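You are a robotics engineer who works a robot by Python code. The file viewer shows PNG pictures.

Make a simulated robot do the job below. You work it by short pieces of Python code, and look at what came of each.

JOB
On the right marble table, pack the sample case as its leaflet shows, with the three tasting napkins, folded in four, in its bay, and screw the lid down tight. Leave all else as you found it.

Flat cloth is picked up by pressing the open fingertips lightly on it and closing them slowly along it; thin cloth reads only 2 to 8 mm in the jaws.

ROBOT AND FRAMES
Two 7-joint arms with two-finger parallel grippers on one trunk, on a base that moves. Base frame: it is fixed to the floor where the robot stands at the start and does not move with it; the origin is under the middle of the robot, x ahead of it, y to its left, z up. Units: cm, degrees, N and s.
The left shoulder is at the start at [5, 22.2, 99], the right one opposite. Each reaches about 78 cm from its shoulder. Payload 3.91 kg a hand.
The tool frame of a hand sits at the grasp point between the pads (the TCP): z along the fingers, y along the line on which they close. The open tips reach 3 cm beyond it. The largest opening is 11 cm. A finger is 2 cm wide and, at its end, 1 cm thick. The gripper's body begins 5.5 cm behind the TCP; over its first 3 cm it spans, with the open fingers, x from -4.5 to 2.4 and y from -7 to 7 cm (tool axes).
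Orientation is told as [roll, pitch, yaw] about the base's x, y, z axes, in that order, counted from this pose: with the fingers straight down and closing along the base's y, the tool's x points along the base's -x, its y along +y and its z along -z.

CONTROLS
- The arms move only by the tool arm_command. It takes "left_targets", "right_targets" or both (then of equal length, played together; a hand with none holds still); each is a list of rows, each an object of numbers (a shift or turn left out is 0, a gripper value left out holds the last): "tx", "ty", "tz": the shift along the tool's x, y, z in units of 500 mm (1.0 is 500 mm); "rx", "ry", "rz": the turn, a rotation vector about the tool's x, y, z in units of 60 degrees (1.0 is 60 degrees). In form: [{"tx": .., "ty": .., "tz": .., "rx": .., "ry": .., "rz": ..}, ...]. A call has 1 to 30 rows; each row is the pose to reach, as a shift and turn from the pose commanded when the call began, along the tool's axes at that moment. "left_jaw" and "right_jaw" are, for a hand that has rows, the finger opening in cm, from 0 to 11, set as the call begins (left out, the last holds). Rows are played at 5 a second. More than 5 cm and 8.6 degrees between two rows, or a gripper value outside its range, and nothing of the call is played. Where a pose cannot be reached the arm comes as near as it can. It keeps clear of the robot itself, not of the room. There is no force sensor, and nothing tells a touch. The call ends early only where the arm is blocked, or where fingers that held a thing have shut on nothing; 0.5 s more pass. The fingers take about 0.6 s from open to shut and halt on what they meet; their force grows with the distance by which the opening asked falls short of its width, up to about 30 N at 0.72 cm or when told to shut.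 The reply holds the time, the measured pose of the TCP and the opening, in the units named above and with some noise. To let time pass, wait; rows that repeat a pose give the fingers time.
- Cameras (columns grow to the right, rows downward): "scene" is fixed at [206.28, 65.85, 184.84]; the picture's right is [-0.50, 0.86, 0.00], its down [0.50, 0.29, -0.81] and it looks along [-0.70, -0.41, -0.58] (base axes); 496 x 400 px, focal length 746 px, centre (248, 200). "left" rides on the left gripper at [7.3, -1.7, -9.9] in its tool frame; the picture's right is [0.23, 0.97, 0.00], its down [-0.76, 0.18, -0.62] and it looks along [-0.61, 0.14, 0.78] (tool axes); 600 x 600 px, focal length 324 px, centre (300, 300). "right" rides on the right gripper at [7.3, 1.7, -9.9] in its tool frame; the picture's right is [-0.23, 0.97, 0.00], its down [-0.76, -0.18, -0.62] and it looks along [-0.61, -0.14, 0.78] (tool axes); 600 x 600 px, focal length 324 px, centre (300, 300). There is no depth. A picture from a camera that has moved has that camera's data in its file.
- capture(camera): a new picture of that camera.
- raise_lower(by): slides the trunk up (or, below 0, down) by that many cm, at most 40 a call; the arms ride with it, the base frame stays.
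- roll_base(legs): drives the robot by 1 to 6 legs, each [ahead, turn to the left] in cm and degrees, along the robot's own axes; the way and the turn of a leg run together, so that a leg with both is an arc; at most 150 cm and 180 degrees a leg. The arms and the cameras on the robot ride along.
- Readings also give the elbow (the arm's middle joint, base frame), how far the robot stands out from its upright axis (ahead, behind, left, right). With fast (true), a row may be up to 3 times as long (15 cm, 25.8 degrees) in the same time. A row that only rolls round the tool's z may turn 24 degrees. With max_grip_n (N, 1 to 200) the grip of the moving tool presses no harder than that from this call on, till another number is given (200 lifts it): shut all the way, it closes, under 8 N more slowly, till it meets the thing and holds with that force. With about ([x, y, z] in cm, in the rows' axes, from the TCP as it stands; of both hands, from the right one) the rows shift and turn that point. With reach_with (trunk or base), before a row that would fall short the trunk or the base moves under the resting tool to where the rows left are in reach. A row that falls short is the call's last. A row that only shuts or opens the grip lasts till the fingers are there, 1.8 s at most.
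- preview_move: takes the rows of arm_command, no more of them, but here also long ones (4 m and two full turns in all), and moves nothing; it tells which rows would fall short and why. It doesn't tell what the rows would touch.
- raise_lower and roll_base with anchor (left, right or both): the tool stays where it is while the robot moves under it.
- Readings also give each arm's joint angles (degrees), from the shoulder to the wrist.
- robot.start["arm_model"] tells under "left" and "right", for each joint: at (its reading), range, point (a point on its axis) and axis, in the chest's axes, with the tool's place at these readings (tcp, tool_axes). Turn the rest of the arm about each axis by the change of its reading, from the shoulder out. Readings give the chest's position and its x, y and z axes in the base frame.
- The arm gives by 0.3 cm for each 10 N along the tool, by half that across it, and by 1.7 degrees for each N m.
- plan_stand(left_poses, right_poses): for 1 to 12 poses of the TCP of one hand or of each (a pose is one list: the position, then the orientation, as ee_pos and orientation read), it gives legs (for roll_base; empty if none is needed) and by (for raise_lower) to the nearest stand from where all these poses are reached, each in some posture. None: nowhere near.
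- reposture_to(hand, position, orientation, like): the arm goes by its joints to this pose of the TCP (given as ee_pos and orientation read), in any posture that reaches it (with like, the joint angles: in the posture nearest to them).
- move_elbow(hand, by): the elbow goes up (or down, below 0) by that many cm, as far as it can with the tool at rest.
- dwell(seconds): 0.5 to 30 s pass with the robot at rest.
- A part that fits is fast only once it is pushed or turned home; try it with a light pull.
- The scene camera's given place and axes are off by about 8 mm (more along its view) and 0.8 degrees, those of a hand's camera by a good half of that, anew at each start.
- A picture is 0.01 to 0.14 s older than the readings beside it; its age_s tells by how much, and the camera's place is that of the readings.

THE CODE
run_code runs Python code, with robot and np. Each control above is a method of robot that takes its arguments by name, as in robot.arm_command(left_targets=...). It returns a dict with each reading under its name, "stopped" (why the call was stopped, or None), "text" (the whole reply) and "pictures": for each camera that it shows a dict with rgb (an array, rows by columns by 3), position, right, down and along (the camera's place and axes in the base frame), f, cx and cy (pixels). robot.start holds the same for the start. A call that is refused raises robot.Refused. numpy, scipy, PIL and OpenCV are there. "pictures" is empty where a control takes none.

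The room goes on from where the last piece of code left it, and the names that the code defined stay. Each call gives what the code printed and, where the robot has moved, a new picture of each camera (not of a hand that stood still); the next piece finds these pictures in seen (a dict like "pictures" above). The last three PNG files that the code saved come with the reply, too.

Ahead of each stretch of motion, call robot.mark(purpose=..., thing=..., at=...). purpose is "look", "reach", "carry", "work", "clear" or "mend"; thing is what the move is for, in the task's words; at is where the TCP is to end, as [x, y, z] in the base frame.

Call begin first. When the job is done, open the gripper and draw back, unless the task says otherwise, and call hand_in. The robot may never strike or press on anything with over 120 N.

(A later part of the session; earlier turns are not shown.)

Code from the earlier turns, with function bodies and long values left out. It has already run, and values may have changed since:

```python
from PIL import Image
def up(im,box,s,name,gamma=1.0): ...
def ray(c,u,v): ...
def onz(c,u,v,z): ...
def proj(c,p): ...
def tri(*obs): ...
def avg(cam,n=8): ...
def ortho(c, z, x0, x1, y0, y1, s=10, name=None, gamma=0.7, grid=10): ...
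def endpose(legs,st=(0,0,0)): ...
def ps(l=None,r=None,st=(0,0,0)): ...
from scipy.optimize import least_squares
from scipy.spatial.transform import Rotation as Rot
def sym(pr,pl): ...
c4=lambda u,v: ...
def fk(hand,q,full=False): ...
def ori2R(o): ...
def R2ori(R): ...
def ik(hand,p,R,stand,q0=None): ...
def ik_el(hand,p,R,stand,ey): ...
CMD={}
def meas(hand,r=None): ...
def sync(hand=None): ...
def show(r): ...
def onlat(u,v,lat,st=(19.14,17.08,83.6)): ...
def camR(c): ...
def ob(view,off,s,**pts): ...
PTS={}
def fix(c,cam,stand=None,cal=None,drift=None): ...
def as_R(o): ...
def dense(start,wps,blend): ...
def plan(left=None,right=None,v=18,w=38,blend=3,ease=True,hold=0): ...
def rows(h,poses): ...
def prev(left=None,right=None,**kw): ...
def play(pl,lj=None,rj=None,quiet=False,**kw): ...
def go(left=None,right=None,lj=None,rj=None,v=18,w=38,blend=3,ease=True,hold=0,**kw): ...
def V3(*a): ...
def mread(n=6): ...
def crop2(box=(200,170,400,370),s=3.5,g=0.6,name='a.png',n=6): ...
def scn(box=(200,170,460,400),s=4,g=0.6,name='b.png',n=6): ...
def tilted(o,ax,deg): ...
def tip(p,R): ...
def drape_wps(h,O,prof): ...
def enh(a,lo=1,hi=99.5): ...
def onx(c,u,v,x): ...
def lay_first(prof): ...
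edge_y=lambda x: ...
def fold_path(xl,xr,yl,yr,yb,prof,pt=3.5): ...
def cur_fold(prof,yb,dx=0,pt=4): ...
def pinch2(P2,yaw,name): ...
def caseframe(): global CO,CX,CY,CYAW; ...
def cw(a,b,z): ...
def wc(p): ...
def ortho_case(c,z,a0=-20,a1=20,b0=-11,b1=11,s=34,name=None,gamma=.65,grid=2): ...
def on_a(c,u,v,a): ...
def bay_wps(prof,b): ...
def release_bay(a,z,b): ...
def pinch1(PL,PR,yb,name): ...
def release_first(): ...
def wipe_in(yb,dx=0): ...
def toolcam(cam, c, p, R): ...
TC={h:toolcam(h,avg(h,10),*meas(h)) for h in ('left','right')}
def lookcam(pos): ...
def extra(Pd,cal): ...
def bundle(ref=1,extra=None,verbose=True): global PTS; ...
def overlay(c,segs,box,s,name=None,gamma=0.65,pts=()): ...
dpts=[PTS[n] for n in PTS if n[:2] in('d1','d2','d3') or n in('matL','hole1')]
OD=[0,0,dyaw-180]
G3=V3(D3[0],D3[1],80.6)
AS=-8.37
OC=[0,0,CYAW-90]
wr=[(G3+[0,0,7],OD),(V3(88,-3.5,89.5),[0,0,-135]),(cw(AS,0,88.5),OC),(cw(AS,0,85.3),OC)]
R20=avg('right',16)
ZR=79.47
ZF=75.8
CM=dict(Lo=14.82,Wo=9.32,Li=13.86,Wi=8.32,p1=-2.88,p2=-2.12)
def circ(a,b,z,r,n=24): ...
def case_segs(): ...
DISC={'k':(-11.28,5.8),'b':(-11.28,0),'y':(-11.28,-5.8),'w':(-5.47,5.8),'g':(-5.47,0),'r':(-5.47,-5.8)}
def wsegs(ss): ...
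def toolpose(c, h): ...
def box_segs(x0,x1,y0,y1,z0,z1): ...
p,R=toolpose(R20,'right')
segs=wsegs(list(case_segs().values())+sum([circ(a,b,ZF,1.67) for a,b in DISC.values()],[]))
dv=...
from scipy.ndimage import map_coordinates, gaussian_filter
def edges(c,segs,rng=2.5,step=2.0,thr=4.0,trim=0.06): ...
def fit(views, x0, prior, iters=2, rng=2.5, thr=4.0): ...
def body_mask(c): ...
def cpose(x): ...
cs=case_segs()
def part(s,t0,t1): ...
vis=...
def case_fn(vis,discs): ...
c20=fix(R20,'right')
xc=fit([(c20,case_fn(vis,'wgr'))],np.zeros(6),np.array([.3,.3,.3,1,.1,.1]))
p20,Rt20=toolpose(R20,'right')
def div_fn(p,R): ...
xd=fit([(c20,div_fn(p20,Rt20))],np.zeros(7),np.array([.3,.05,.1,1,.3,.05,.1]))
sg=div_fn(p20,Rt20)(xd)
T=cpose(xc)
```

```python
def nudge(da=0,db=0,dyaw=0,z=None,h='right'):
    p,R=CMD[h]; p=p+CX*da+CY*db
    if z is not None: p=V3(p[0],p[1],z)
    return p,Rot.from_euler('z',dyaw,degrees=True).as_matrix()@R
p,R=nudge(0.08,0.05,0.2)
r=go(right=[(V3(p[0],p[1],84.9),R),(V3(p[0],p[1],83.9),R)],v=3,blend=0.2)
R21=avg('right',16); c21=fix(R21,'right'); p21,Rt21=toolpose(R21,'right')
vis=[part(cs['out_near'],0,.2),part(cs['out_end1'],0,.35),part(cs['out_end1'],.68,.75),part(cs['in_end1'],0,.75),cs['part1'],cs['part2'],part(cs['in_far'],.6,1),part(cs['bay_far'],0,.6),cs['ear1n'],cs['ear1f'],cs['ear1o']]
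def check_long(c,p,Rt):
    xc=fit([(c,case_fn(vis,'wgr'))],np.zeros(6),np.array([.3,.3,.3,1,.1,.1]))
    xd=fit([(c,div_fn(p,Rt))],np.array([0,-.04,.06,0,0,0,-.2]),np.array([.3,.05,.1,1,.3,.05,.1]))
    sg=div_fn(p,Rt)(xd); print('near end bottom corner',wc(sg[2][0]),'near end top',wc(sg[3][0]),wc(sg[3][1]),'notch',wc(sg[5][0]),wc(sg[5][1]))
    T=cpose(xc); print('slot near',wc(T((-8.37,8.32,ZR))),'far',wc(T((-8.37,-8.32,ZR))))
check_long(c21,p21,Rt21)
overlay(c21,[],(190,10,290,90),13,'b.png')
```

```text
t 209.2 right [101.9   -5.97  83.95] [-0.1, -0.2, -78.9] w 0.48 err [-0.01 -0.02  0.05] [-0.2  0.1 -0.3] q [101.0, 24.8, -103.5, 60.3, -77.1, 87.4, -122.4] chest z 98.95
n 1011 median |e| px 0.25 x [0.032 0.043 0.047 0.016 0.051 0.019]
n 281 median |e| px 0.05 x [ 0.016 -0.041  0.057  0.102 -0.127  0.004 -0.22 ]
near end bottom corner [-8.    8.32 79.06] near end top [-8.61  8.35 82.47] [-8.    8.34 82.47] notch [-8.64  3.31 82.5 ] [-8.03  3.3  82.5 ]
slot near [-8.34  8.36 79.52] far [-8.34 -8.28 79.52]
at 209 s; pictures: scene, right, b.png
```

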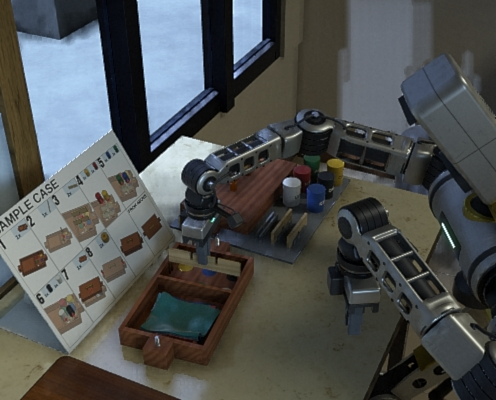

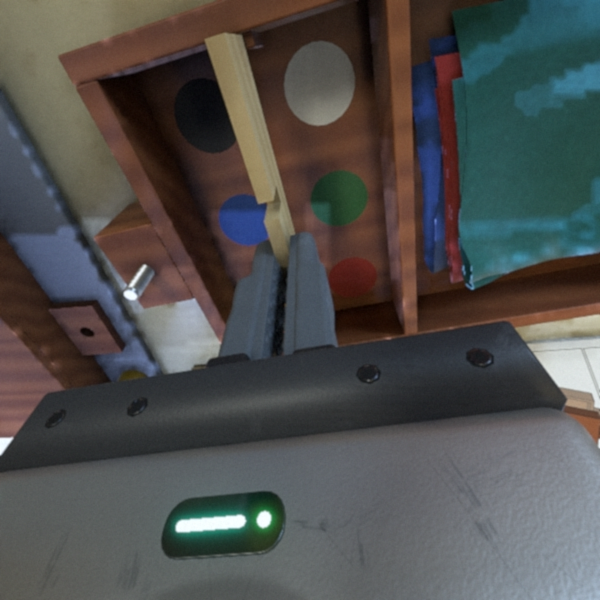

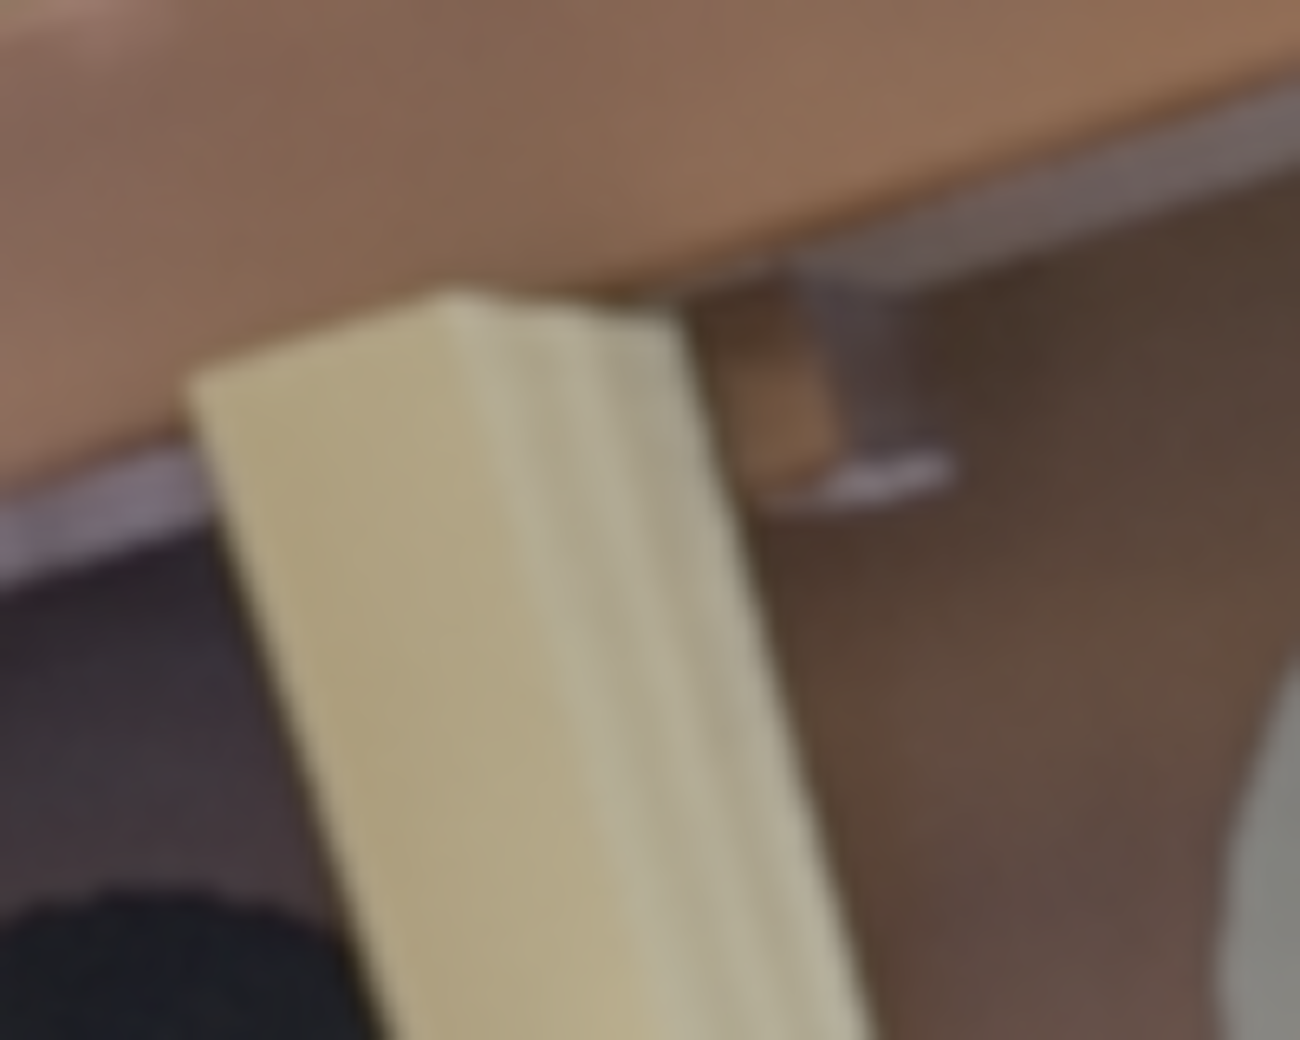

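```python
p,R=nudge(0,0,0.15)
r=go(right=[(V3(p[0],p[1],83.1),R)],v=2)
if r['right_ee_pos'][2]-83.1<0.17:
    r=go(right=[(V3(p[0],p[1],80.85),R)],v=3)
R22=avg('right',12); c22=fix(R22,'right'); p22,Rt22=toolpose(R22,'right')
overlay(c22,[],(30,0,430,340),3.3,'b.png')
xd=fit([(c22,div_fn(p22,Rt22))],np.array([0,-.04,.06,0,0,0,-.2]),np.array([.3,.05,.3,1,2,.05,.1]))
```

```text
t 210.0 right [101.9   -5.96  83.09] [-0.1, -0.2, -78.3] w 0.48 err [-0.01 -0.01 -0.01] [-0.2  0.1  0.1] q [100.2, 25.0, -103.7, 60.7, -77.5, 86.5, -122.7] chest z 98.95
t 211.5 right [101.93  -5.96  80.84] [-0.1, -0.2, -78.4] w 0.48 err [ 0.02 -0.01 -0.01] [-0.2  0.1  0. ] q [99.1, 24.8, -106.3, 61.0, -76.9, 83.2, -122.7] chest z 98.94
n 302 median |e| px 0.05 x [ 0.077 -0.013 -0.093 -0.173 -2.088  0.01  -0.31 ]
at 212 s; pictures: scene, right, b.png
```

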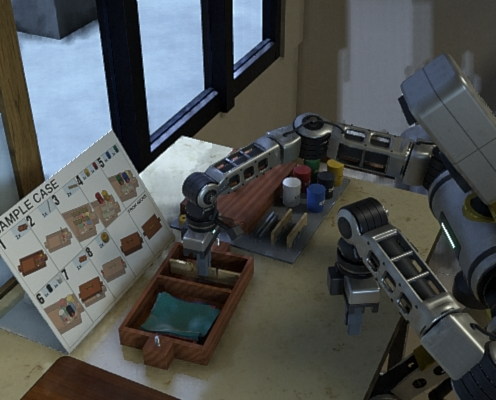

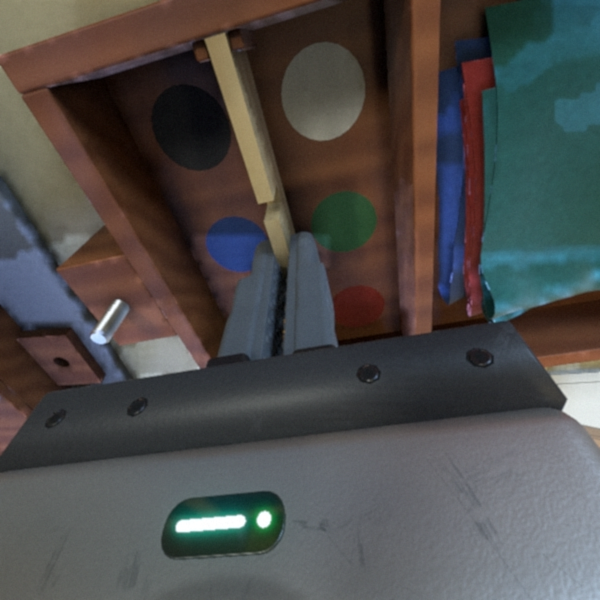

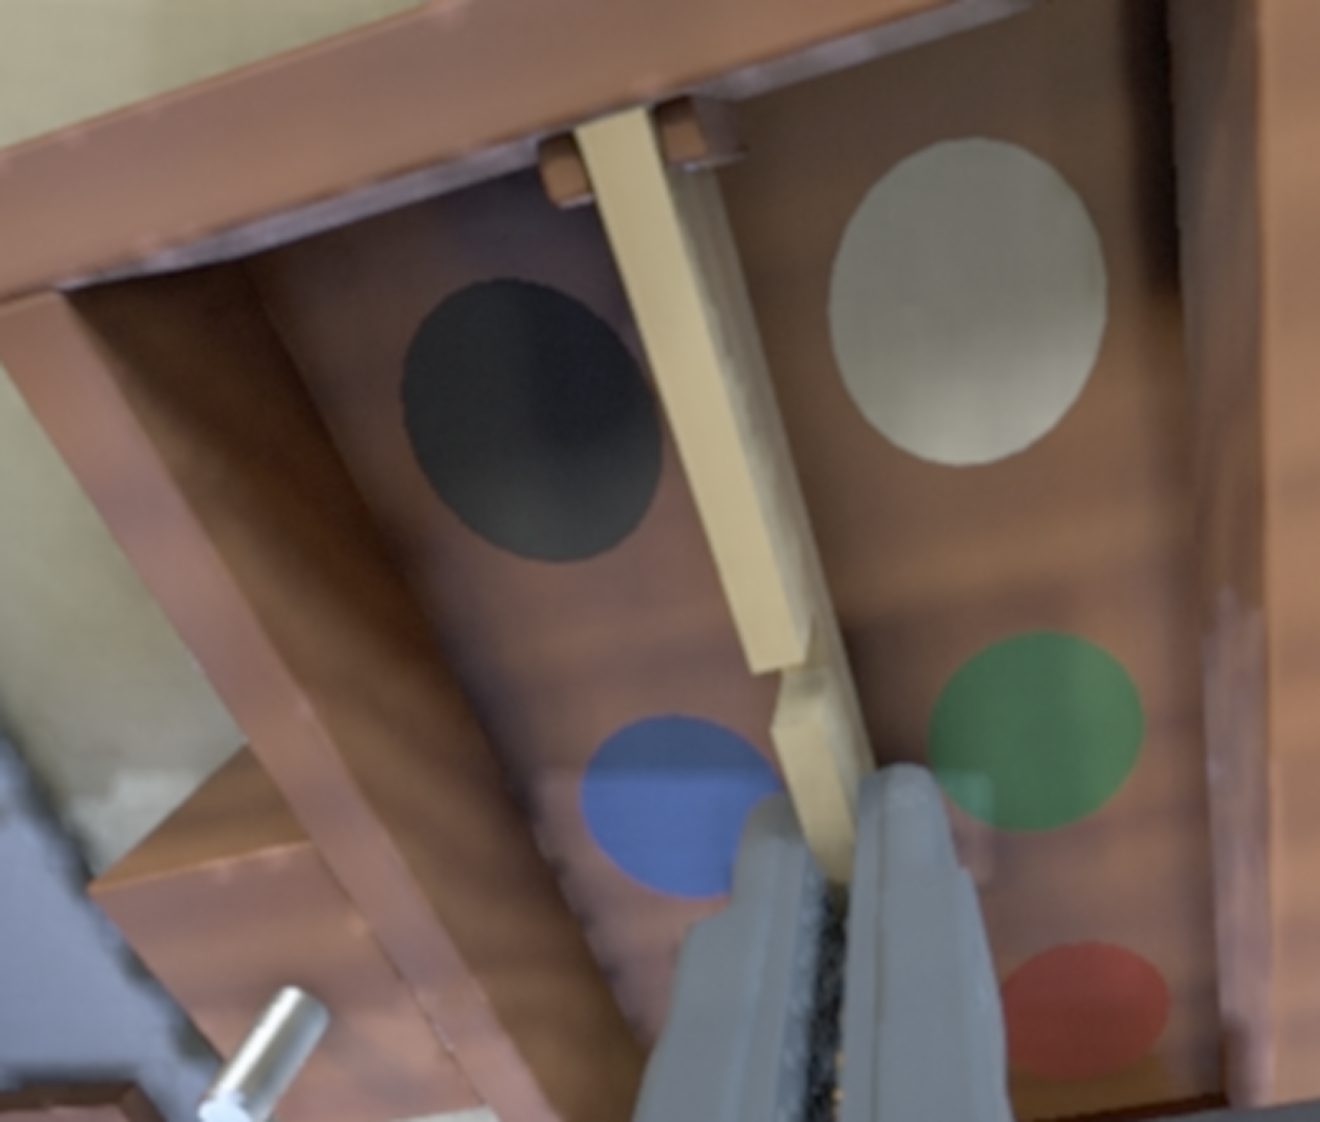

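```python
robot.mark(purpose='work',thing='long divider: press home',at=[float(x) for x in cw(AS,0,80.6)])
p,R=CMD['right']
r=go(right=[(V3(p[0],p[1],80.15),R)],v=2)
R23=avg('right',12); c23=fix(R23,'right'); p23,Rt23=toolpose(R23,'right'); print(p23)
vis=[part(cs['out_near'],0.02,.18),part(cs['out_end1'],0,.35),part(cs['in_end1'],0,.6),part(cs['part1'],.1,.9),part(cs['part2'],.1,.9),cs['ear1n'],cs['ear1o']]
xc=fit([(c23,case_fn(vis,'wgk'))],np.zeros(6),np.array([.3,.3,.3,1,.1,.1]))
d=np.abs(R23['rgb']-R21['rgb'])
Image.fromarray(np.hstack([overlay(c,[],(180,10,320,260),4.5) for c in (c21,c23)])).save('a.png')
```

```text
t 212.2 right [101.93  -5.98  80.58] [0.1, -0.1, -78.4] w 0.48 err [ 0.02 -0.03  0.43] [-0.1 -0.1  0. ] q [98.6, 24.7, -106.3, 60.7, -76.9, 82.9, -122.9] chest z 98.96
[101.92346533  -5.9652546   80.59438628]
n 961 median |e| px 0.23 x [ 0.024 -0.017  0.023  0.118 -0.036  0.036]
at 212 s; pictures: scene, a.png
```

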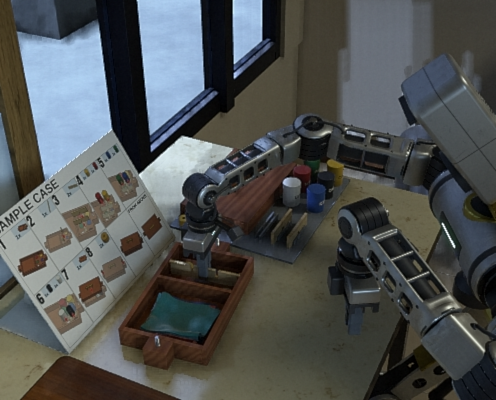

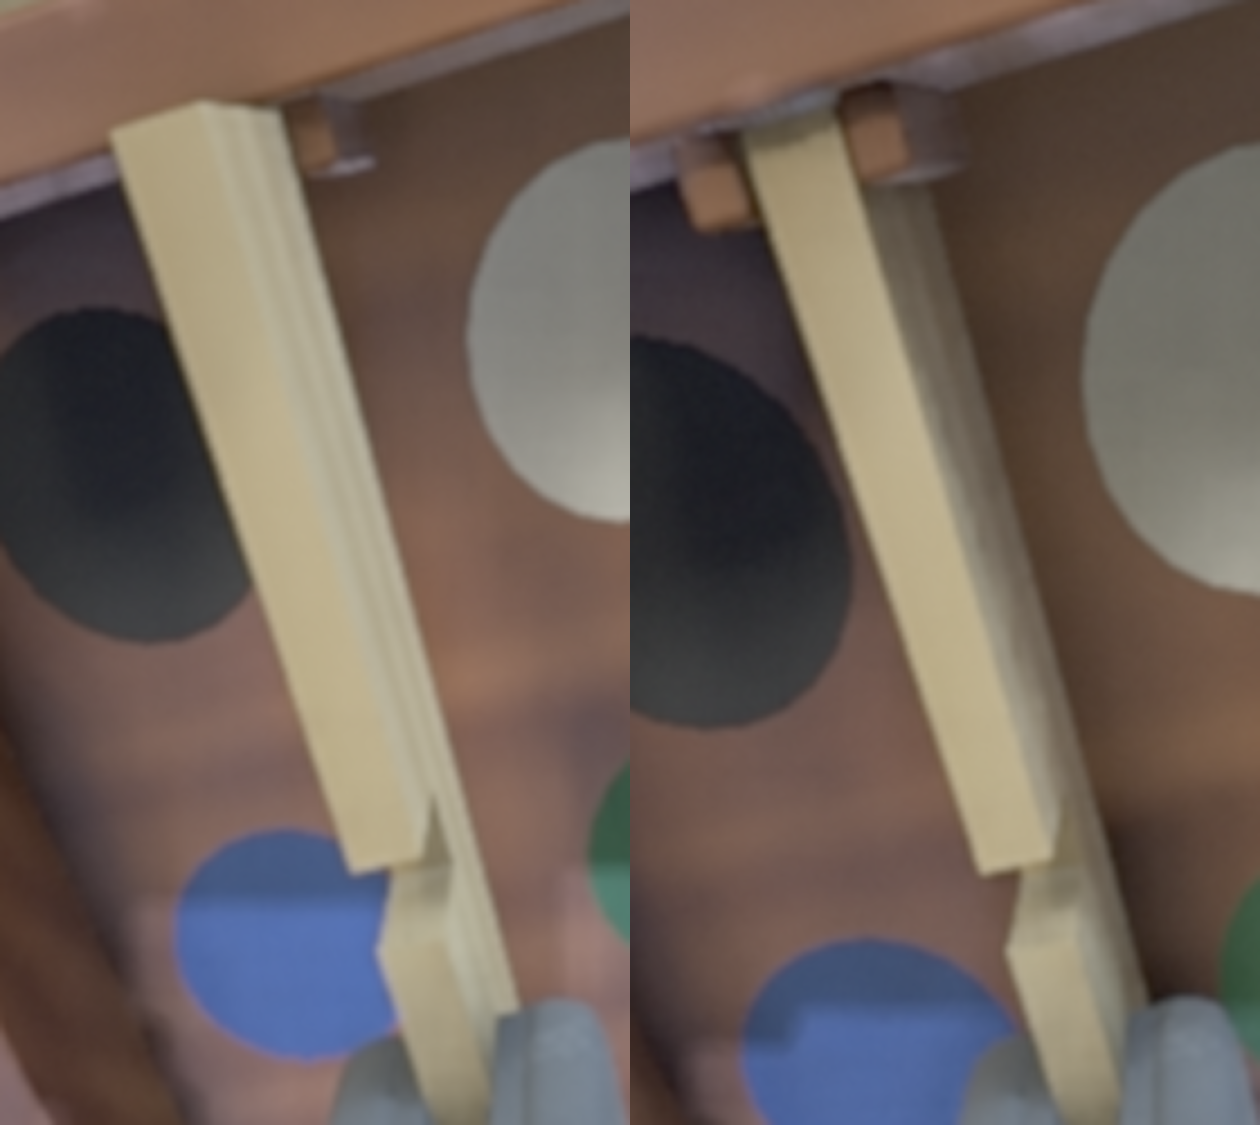

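```python
p,R=CMD['right']
r=go(right=[(V3(p[0],p[1],80.85),R)],v=2)
R24=avg('right',12); c24=fix(R24,'right'); p24,Rt24=toolpose(R24,'right'); print(p24)
xc=fit([(c24,case_fn(vis,'wgk'))],np.zeros(6),np.array([.3,.3,.3,1,.1,.1]))
```

```text
t 213.0 right [101.93  -5.96  80.89] [-0.1, -0.2, -78.4] w 0.48 err [ 0.02 -0.01  0.04] [-0.2  0.1  0. ] q [99.1, 24.8, -106.2, 61.0, -77.0, 83.3, -122.7] chest z 98.94
[101.93876577  -5.95569798  80.88998006]
n 936 median |e| px 0.2 x [ 0.037 -0.021  0.02   0.076 -0.033  0.033]
at 213 s; pictures: scene, right
```

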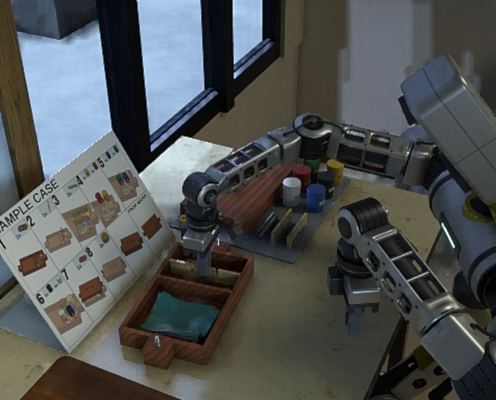

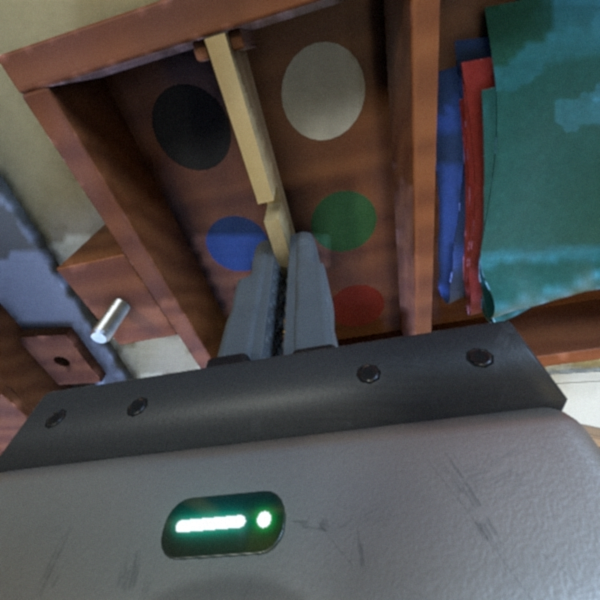

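```python
p,R=CMD['right']
r=go(right=[(V3(p[0],p[1],79.15),R)],v=2.5,max_grip_n=200)
R25=avg('right',12); c25=fix(R25,'right'); p25,Rt25=toolpose(R25,'right'); print(p25)
xc=fit([(c25,case_fn(vis,'wgk'))],np.zeros(6),np.array([.3,.3,.3,1,.1,.1]))
Image.fromarray(np.hstack([overlay(c,[],(180,10,320,260),4.5) for c in (c23,c25)])).save('a.png')
```

```text
t 214.3 right [101.93  -5.96  80.57] [0.1, -0.5, -78.4] w 0.48 err [ 0.02 -0.01  1.42] [-0.5 -0.2  0. ] q [98.4, 24.8, -106.1, 60.8, -77.4, 82.7, -122.7] chest z 98.97
[101.93586159  -5.9478499   80.56894953]
n 962 median |e| px 0.25 x [ 0.041 -0.023  0.014  0.15  -0.035  0.035]
at 214 s; pictures: scene, right, a.png
```

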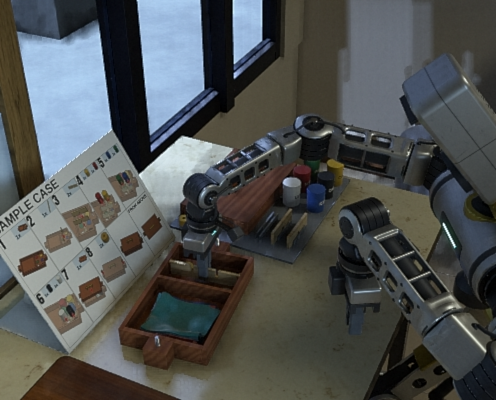

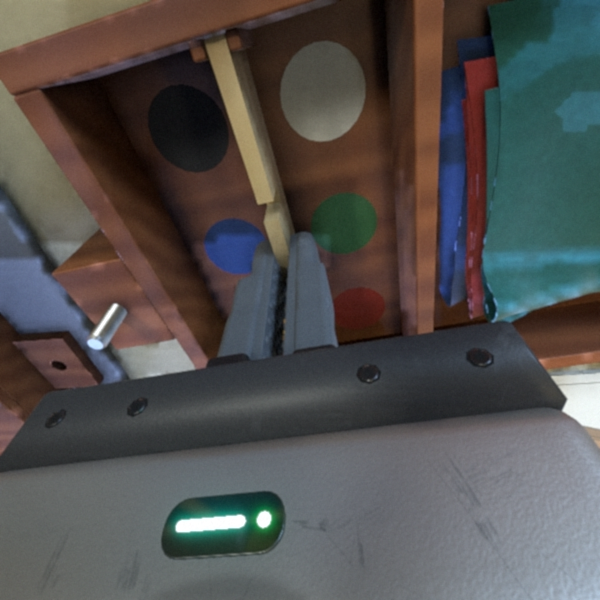

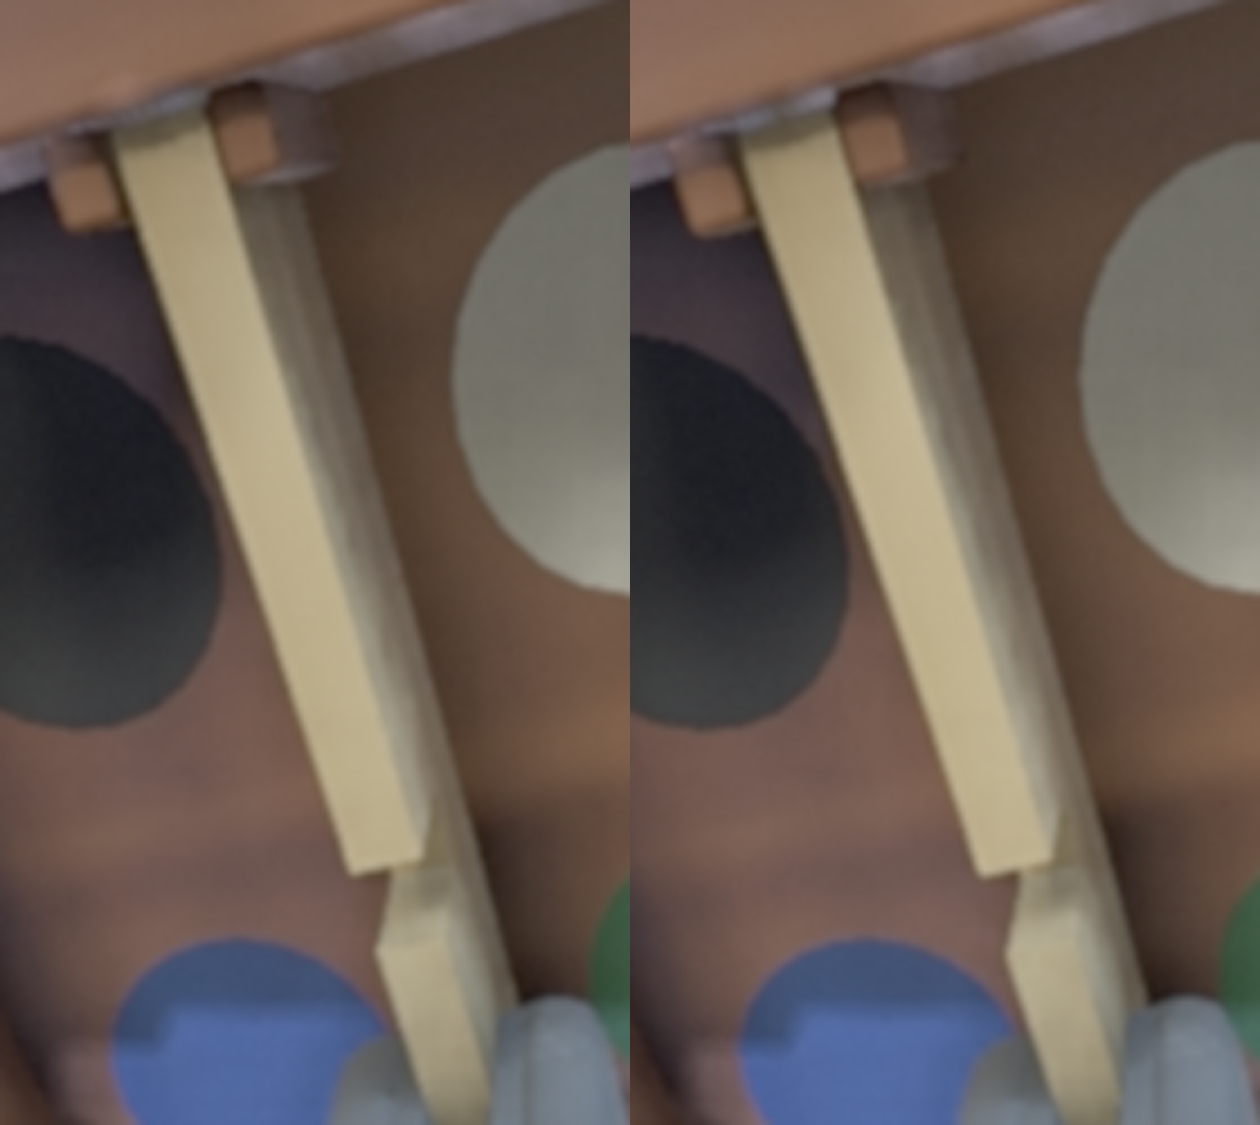

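```python
p,R=CMD['right']
r=go(right=[(V3(p[0],p[1],80.58),R)],v=6)
robot.mark(purpose='clear',thing='long divider',at=[float(p[0]),float(p[1]),87])
pl=plan(right=[(V3(p[0],p[1],87),R)],v=14); pl['right']=[CMD['right']]*2+pl['right']
r=play(pl,rj=1.7)
R26=avg('right',12)
def dcenter(n):
    q=[PTS[n+k] for k in 'abcd']; d=(q[2]+q[3]-q[0]-q[1]); d[2]=0; d/=np.linalg.norm(d); return np.mean(q,0),d
for n in ('d1','d2'): c_,d_=dcenter(n); print(n,c_,np.degrees(np.arctan2(d_[1],d_[0])))
c_,d_=dcenter('d2'); OD=[0,0,3.7-180]; G=c_-1.9*d_; G[2]=80.6
robot.mark(purpose='reach',thing='short divider',at=[float(x) for x in G])
r=go(right=[(V3(88,-2,88.5),[0,0,-135]),(G+[0,0,6.5],OD),(G,OD)],v=18,blend=2.5)
R27=avg('right',8)
overlay(fix(R26,'right'),wsegs(list(cs.values())),(70,0,430,340),3.8,'a.png')
overlay(fix(R27,'right'),[],(100,0,380,370),3,'b.png',pts=dpts)
```

```text
t 215.1 right [101.93  -5.99  80.58] [-0.1, -0.2, -78.4] w 0.48 err [ 0.02 -0.04  0.  ] [-0.2  0.1  0. ] q [98.7, 24.8, -106.0, 61.0, -77.3, 83.1, -122.6] chest z 98.92
t 217.1 right [101.92  -5.98  87.08] [-0.1, -0.2, -78.3] w 1.7 err [ 0.01 -0.03  0.08] [-0.2  0.1  0.1] q [104.2, 24.1, -103.5, 58.8, -75.2, 90.4, -123.8] chest z 98.94
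d1 [77.7397326   4.75561317 79.21664486] 3.5360909236106384
d2 [77.9769465   0.74667391 79.21446453] 3.430920902680519
t 221.0 right [76.12  0.63 80.56] [0.1, 0.1, -176.5] w 1.7 err [ 0.04 -0.   -0.04] [-0.1 -0.1 -0.2] q [113.5, 78.0, -115.2, 114.5, -86.6, 85.9, -23.5] chest z 99.0
at 221 s; pictures: scene, right, a.png, b.png
```

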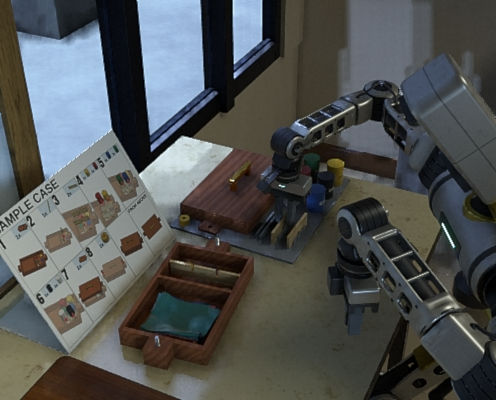

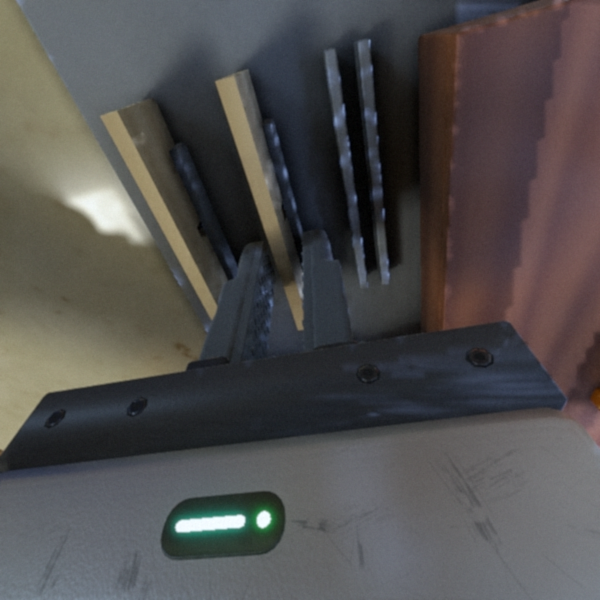

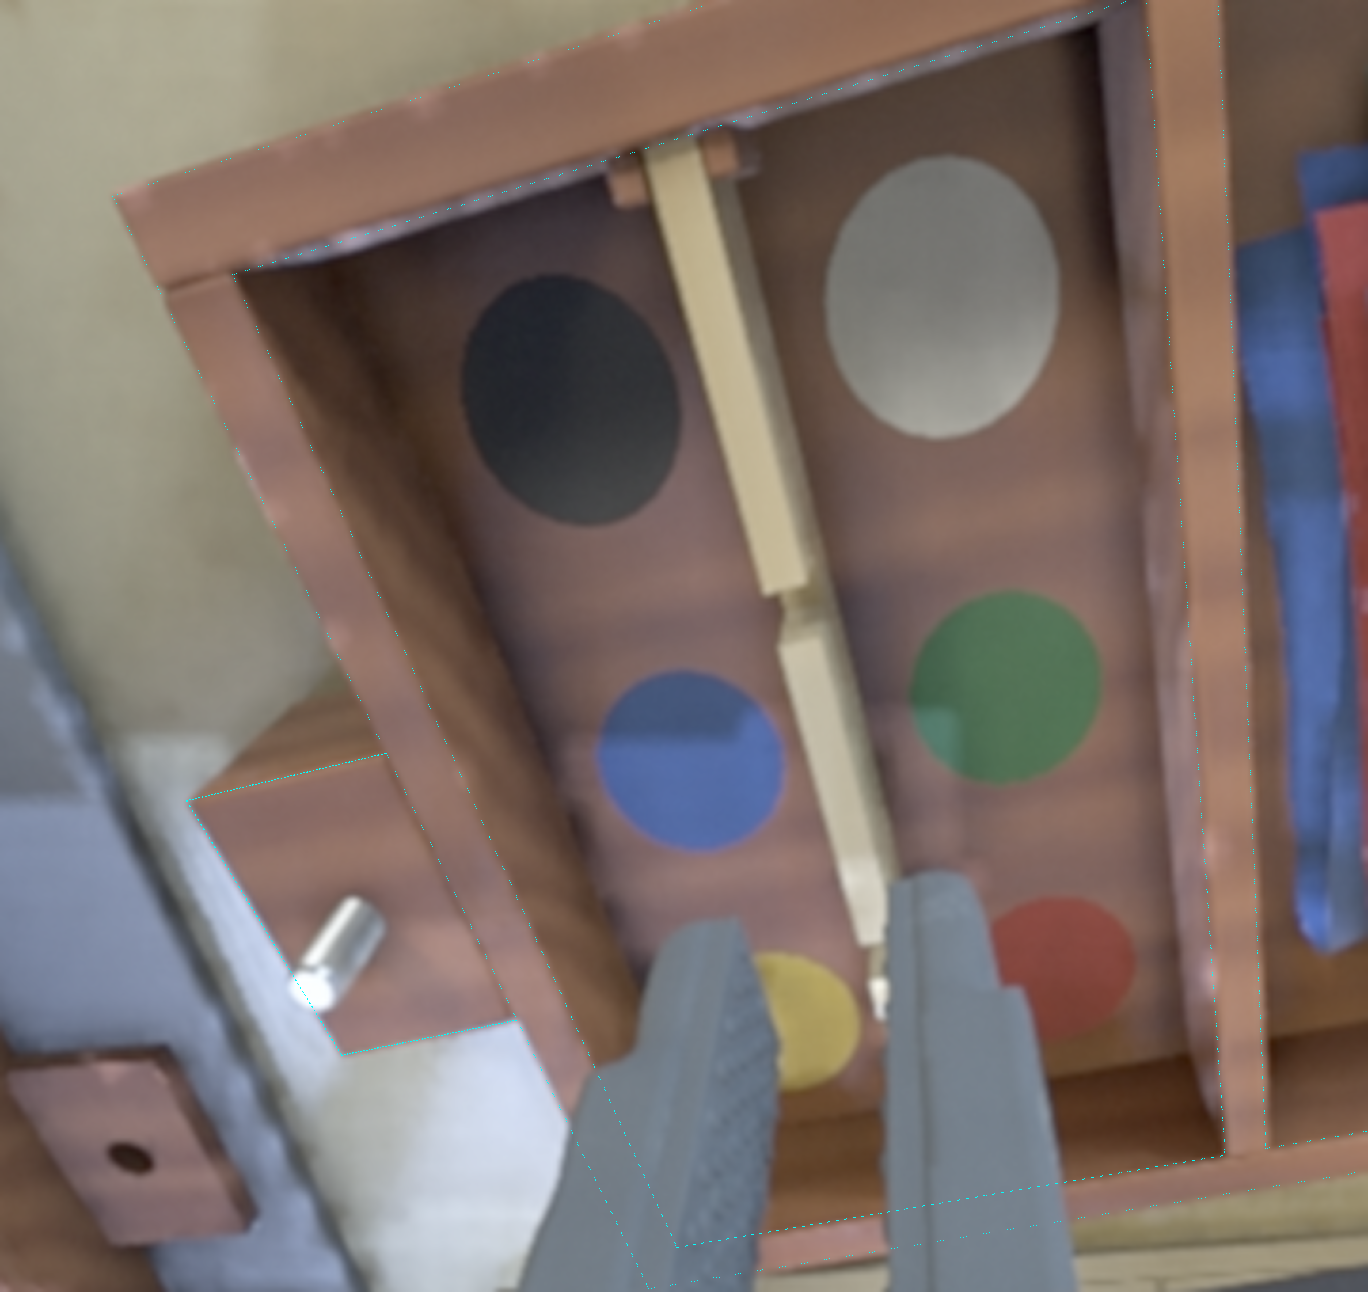

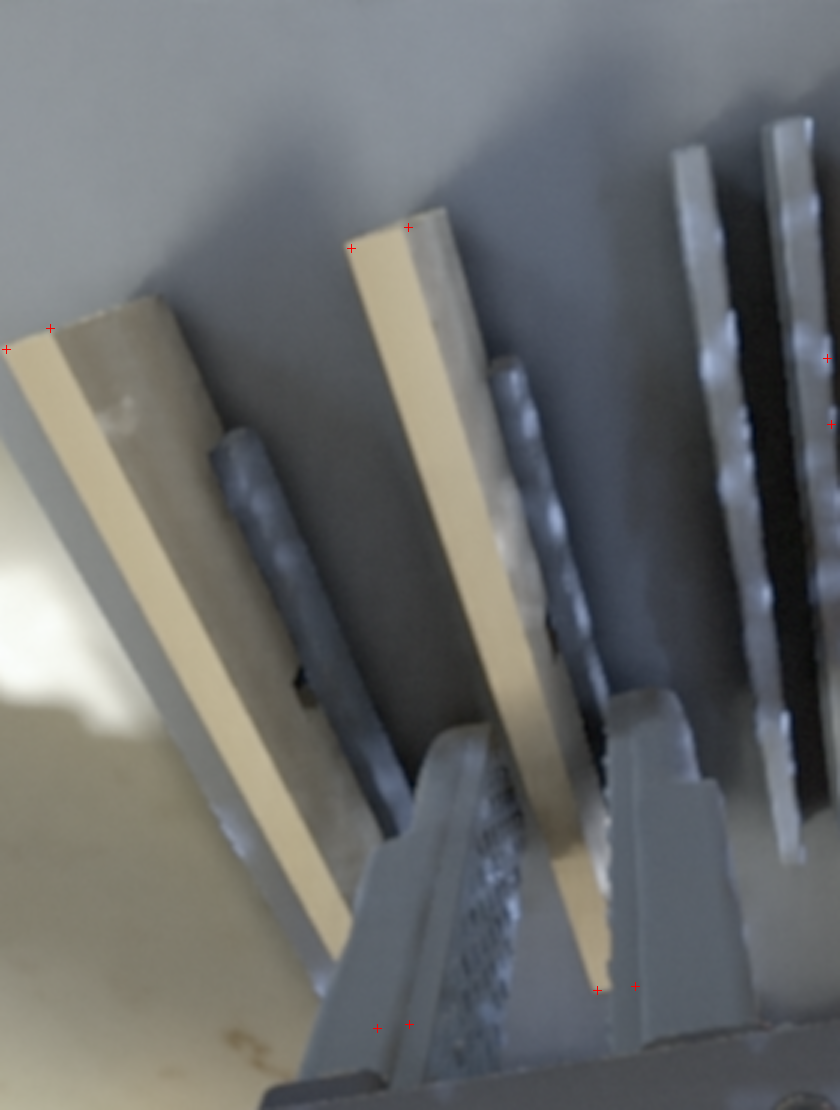

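```python
r=go(right=[(G,OD)],rj=0,max_grip_n=30)
OS=[0,0,CYAW+0.1-180]
def carry_short(G,OD,b):
    robot.mark(purpose='carry',thing='short divider into its notch (step 3)',at=[float(x) for x in cw(AS-1.9,b,80.6)])
    return go(right=[(G+[0,0,7.5],OD),(cw(AS-6,b,88.3),OS),(cw(AS-1.88,b,87.6),OS),(cw(AS-1.88,b,85.0),OS)],v=16,blend=2,hold=1)
r=carry_short(G,OD,-2.9)
R28=avg('right',16); c28=fix(R28,'right'); p28,Rt28=toolpose(R28,'right')
def show_short(c,p,R,name='a.png'):
    segs=wsegs(list(cs.values())+sum([circ(a,b,ZF,1.69) for a,b in DISC.values()],[])+box_segs(-8.65,-8.05,3.25,8.3,79.2,79.2)+box_segs(-8.65,-8.05,-2.55,2.55,79.2,79.2)+box_segs(-8.65,-8.05,-8.3,-3.25,79.2,79.2))
    dv=[(p+R@np.array(a),p+R@np.array(b),(255,0,0)) for a,b in box_segs(1.9-5.43,1.9+5.43,-.33,.27,1.42,4.85)]
    overlay(c,segs+dv,(40,0,440,370),3.4,name)
show_short(c28,p28,Rt28)
```

```text
t 221.5 right [76.12  0.63 80.54] [0.1, 0.1, -176.5] w 0.48 err [ 0.04 -0.   -0.06] [-0.1 -0.1 -0.2] q [113.5, 78.0, -115.2, 114.5, -86.7, 85.9, -23.5] chest z 99.0
t 224.8 right [100.58  -9.24  85.04] [0.1, 0.0, -168.7] w 0.48 err [ 0.02 -0.01  0.04] [-0.1 -0.  -0. ] q [103.0, 23.3, -108.1, 51.3, -72.8, 87.6, -40.9] chest z 98.93
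at 225 s; pictures: scene, right, a.png
```

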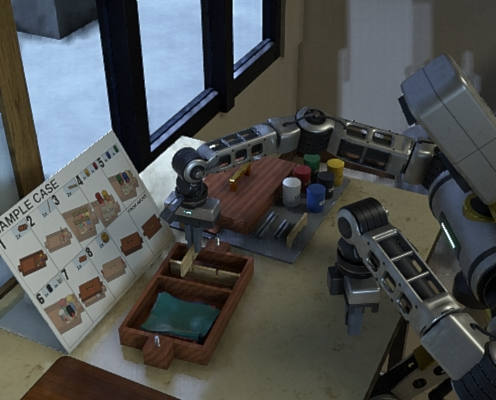

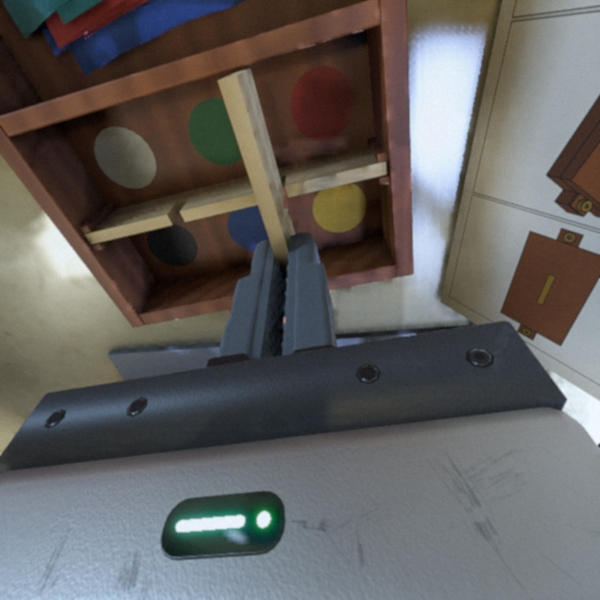

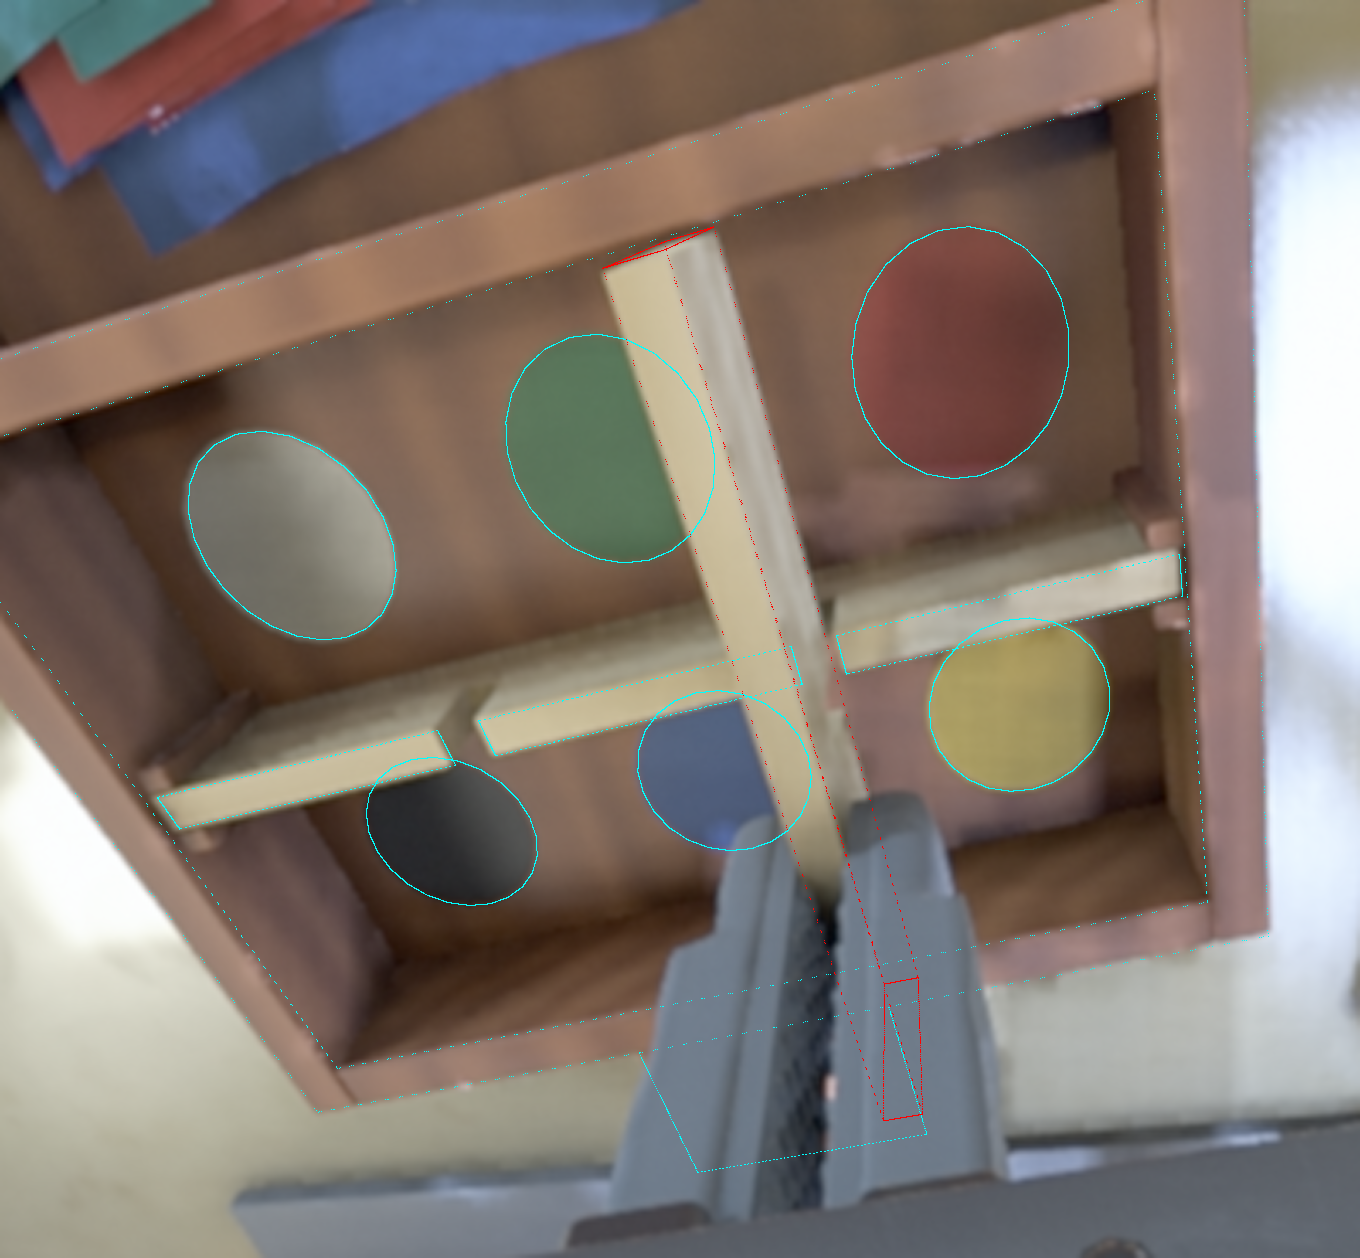

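```python
def short_fn(p,R):
    def fn(x):  # dx, dy, dz, yaw, pitch, thickness, height
        Rd=Rot.from_euler('zy',[x[3],x[4]],degrees=True).as_matrix(); t=.3+x[5]; zt=1.42; zb=4.85+x[6]; e=7.33
        ss=[((e,-t,zt),(1.2,-t,zt)),((e,t,zt),(1.5,t,zt)),((e,t,zb),(2.5,t,zb)),((e,-t,zt),(e,t,zt)),((e,t,zt),(e,t,zb))]
        return [tuple(p+R@(Rd@np.array(q)+x[:3]) for q in s) for s in ss]
    return fn
def long_fn(pieces):
    def fn(x):  # da, db, dz, yaw, notch half width
        T=cpose(x); n=.34+x[4]; ss=[]
        for k in pieces:
            b0,b1={'n':(2.9+n,8.29),'m':(-2.9+n,2.9-n),'f':(-8.29,-2.9-n)}[k[0]]
            lo,hi=b0,b1
            if len(k)>1: lo,hi=(0.3,b1) if k[1]=='+' else (b0,-1.2)
            ss+=[((-8.67,lo,79.2),(-8.67,hi,79.2)),((-8.07,lo,79.2),(-8.07,hi,79.2))]
            if lo==b0 and k[0]!='f': ss.append(((-8.67,b0,79.2),(-8.07,b0,79.2)))
            if hi==b1 and k[0]!='n': ss.append(((-8.67,b1,79.2),(-8.07,b1,79.2)))
        return [(T(a),T(b)) for a,b in ss]
    return fn
vis=[part(cs['part1'],0.1,.55),part(cs['part1'],0.75,1),part(cs['part2'],.1,1),cs['in_far'],part(cs['out_far'],0,.38),part(cs['in_near'],0,.7),part(cs['out_near'],0,.3),part(cs['in_end1'],0,.35),part(cs['in_end1'],.78,1),part(cs['out_end1'],0,.35),part(cs['out_end1'],.78,1)]
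def check_short(c,p,Rt,discs,pieces,b):
    xc=fit([(c,case_fn(vis,discs))],np.zeros(6),np.array([.3,.3,.3,1,.1,.1]))
    xl=fit([(c,long_fn(pieces))],np.array([xc[0],xc[1],xc[2],xc[3],0]),np.array([.2,.2,.01,.3,.05]))
    xd=fit([(c,short_fn(p,Rt))],np.array([0,-.04,0,0,0,0,0]),np.array([.3,.03,.03,1,.2,.02,.03]))
    Rd=Rot.from_euler('zy',[xd[3],xd[4]],degrees=True).as_matrix()
    W=lambda q: wc(p+Rt@(Rd@np.array(q)+xd[:3]))
    print('held: near end',W((7.33,0,4.85)),'middle',W((1.9,0,4.85)),'far end',W((1.9-5.43,0,4.85)))
    print('notch',wc(cpose(xl)((-8.37,b,79.2))),'partition',wc(cpose(xc)((-2.88,b,ZR))),'end wall',wc(cpose(xc)((-13.86,b,ZR))))
check_short(c28,p28,Rt28,'wr',['n','m+','f'],-2.9)
```

```text
n 966 median |e| px 0.25 x [ 0.06  -0.031  0.107  0.05   0.03   0.033]
n 239 median |e| px 0.14 x [0.096 0.008 0.109 0.19  0.021]
n 255 median |e| px 0.07 x [-0.005 -0.056  0.001  0.143 -0.259  0.009 -0.037]
held: near end [-2.94 -2.92 80.17] middle [-8.37 -2.91 80.19] far end [-13.8   -2.9   80.21]
notch [-8.26 -2.89 79.31] partition [-2.82 -2.93 79.58] end wall [-13.8   -2.94  79.58]
at 225 s; pictures: none, as the robot has not moved
```

```python
def sink(p,R,zs,tol=0.17,v=3):
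    for z in zs:
        r=go(right=[(V3(p[0],p[1],z),R)],v=v)
        if r['right_ee_pos'][2]-z>tol: return False
    return True
p,R=nudge(0.07,0,0)
ok=sink(p,R,[83.7,81.9,80.3]); print(ok)
R29=avg('right',12); c29=fix(R29,'right'); p29,Rt29=toolpose(R29,'right'); overlay(c29,[],(40,0,440,370),3.4,'a.png')
```

```text
t 226.0 right [100.62  -9.21  83.72] [0.1, 0.0, -168.7] w 0.48 err [-0.01  0.01  0.02] [-0.1 -0.  -0. ] q [101.7, 23.5, -108.3, 51.8, -73.2, 86.2, -40.6] chest z 98.94
t 227.4 right [100.62  -9.22  81.93] [0.1, 0.0, -168.7] w 0.48 err [-0.01 -0.    0.03] [-0.1 -0.  -0. ] q [100.0, 23.7, -108.5, 52.2, -73.9, 84.3, -40.3] chest z 98.93
t 228.6 right [100.62  -9.22  80.54] [0.1, 0.0, -168.7] w 0.48 err [-0.01 -0.    0.24] [-0.1 -0.  -0. ] q [99.5, 23.4, -110.8, 52.4, -72.6, 82.1, -40.4] chest z 98.93
False
at 229 s; pictures: scene, right, a.png
```

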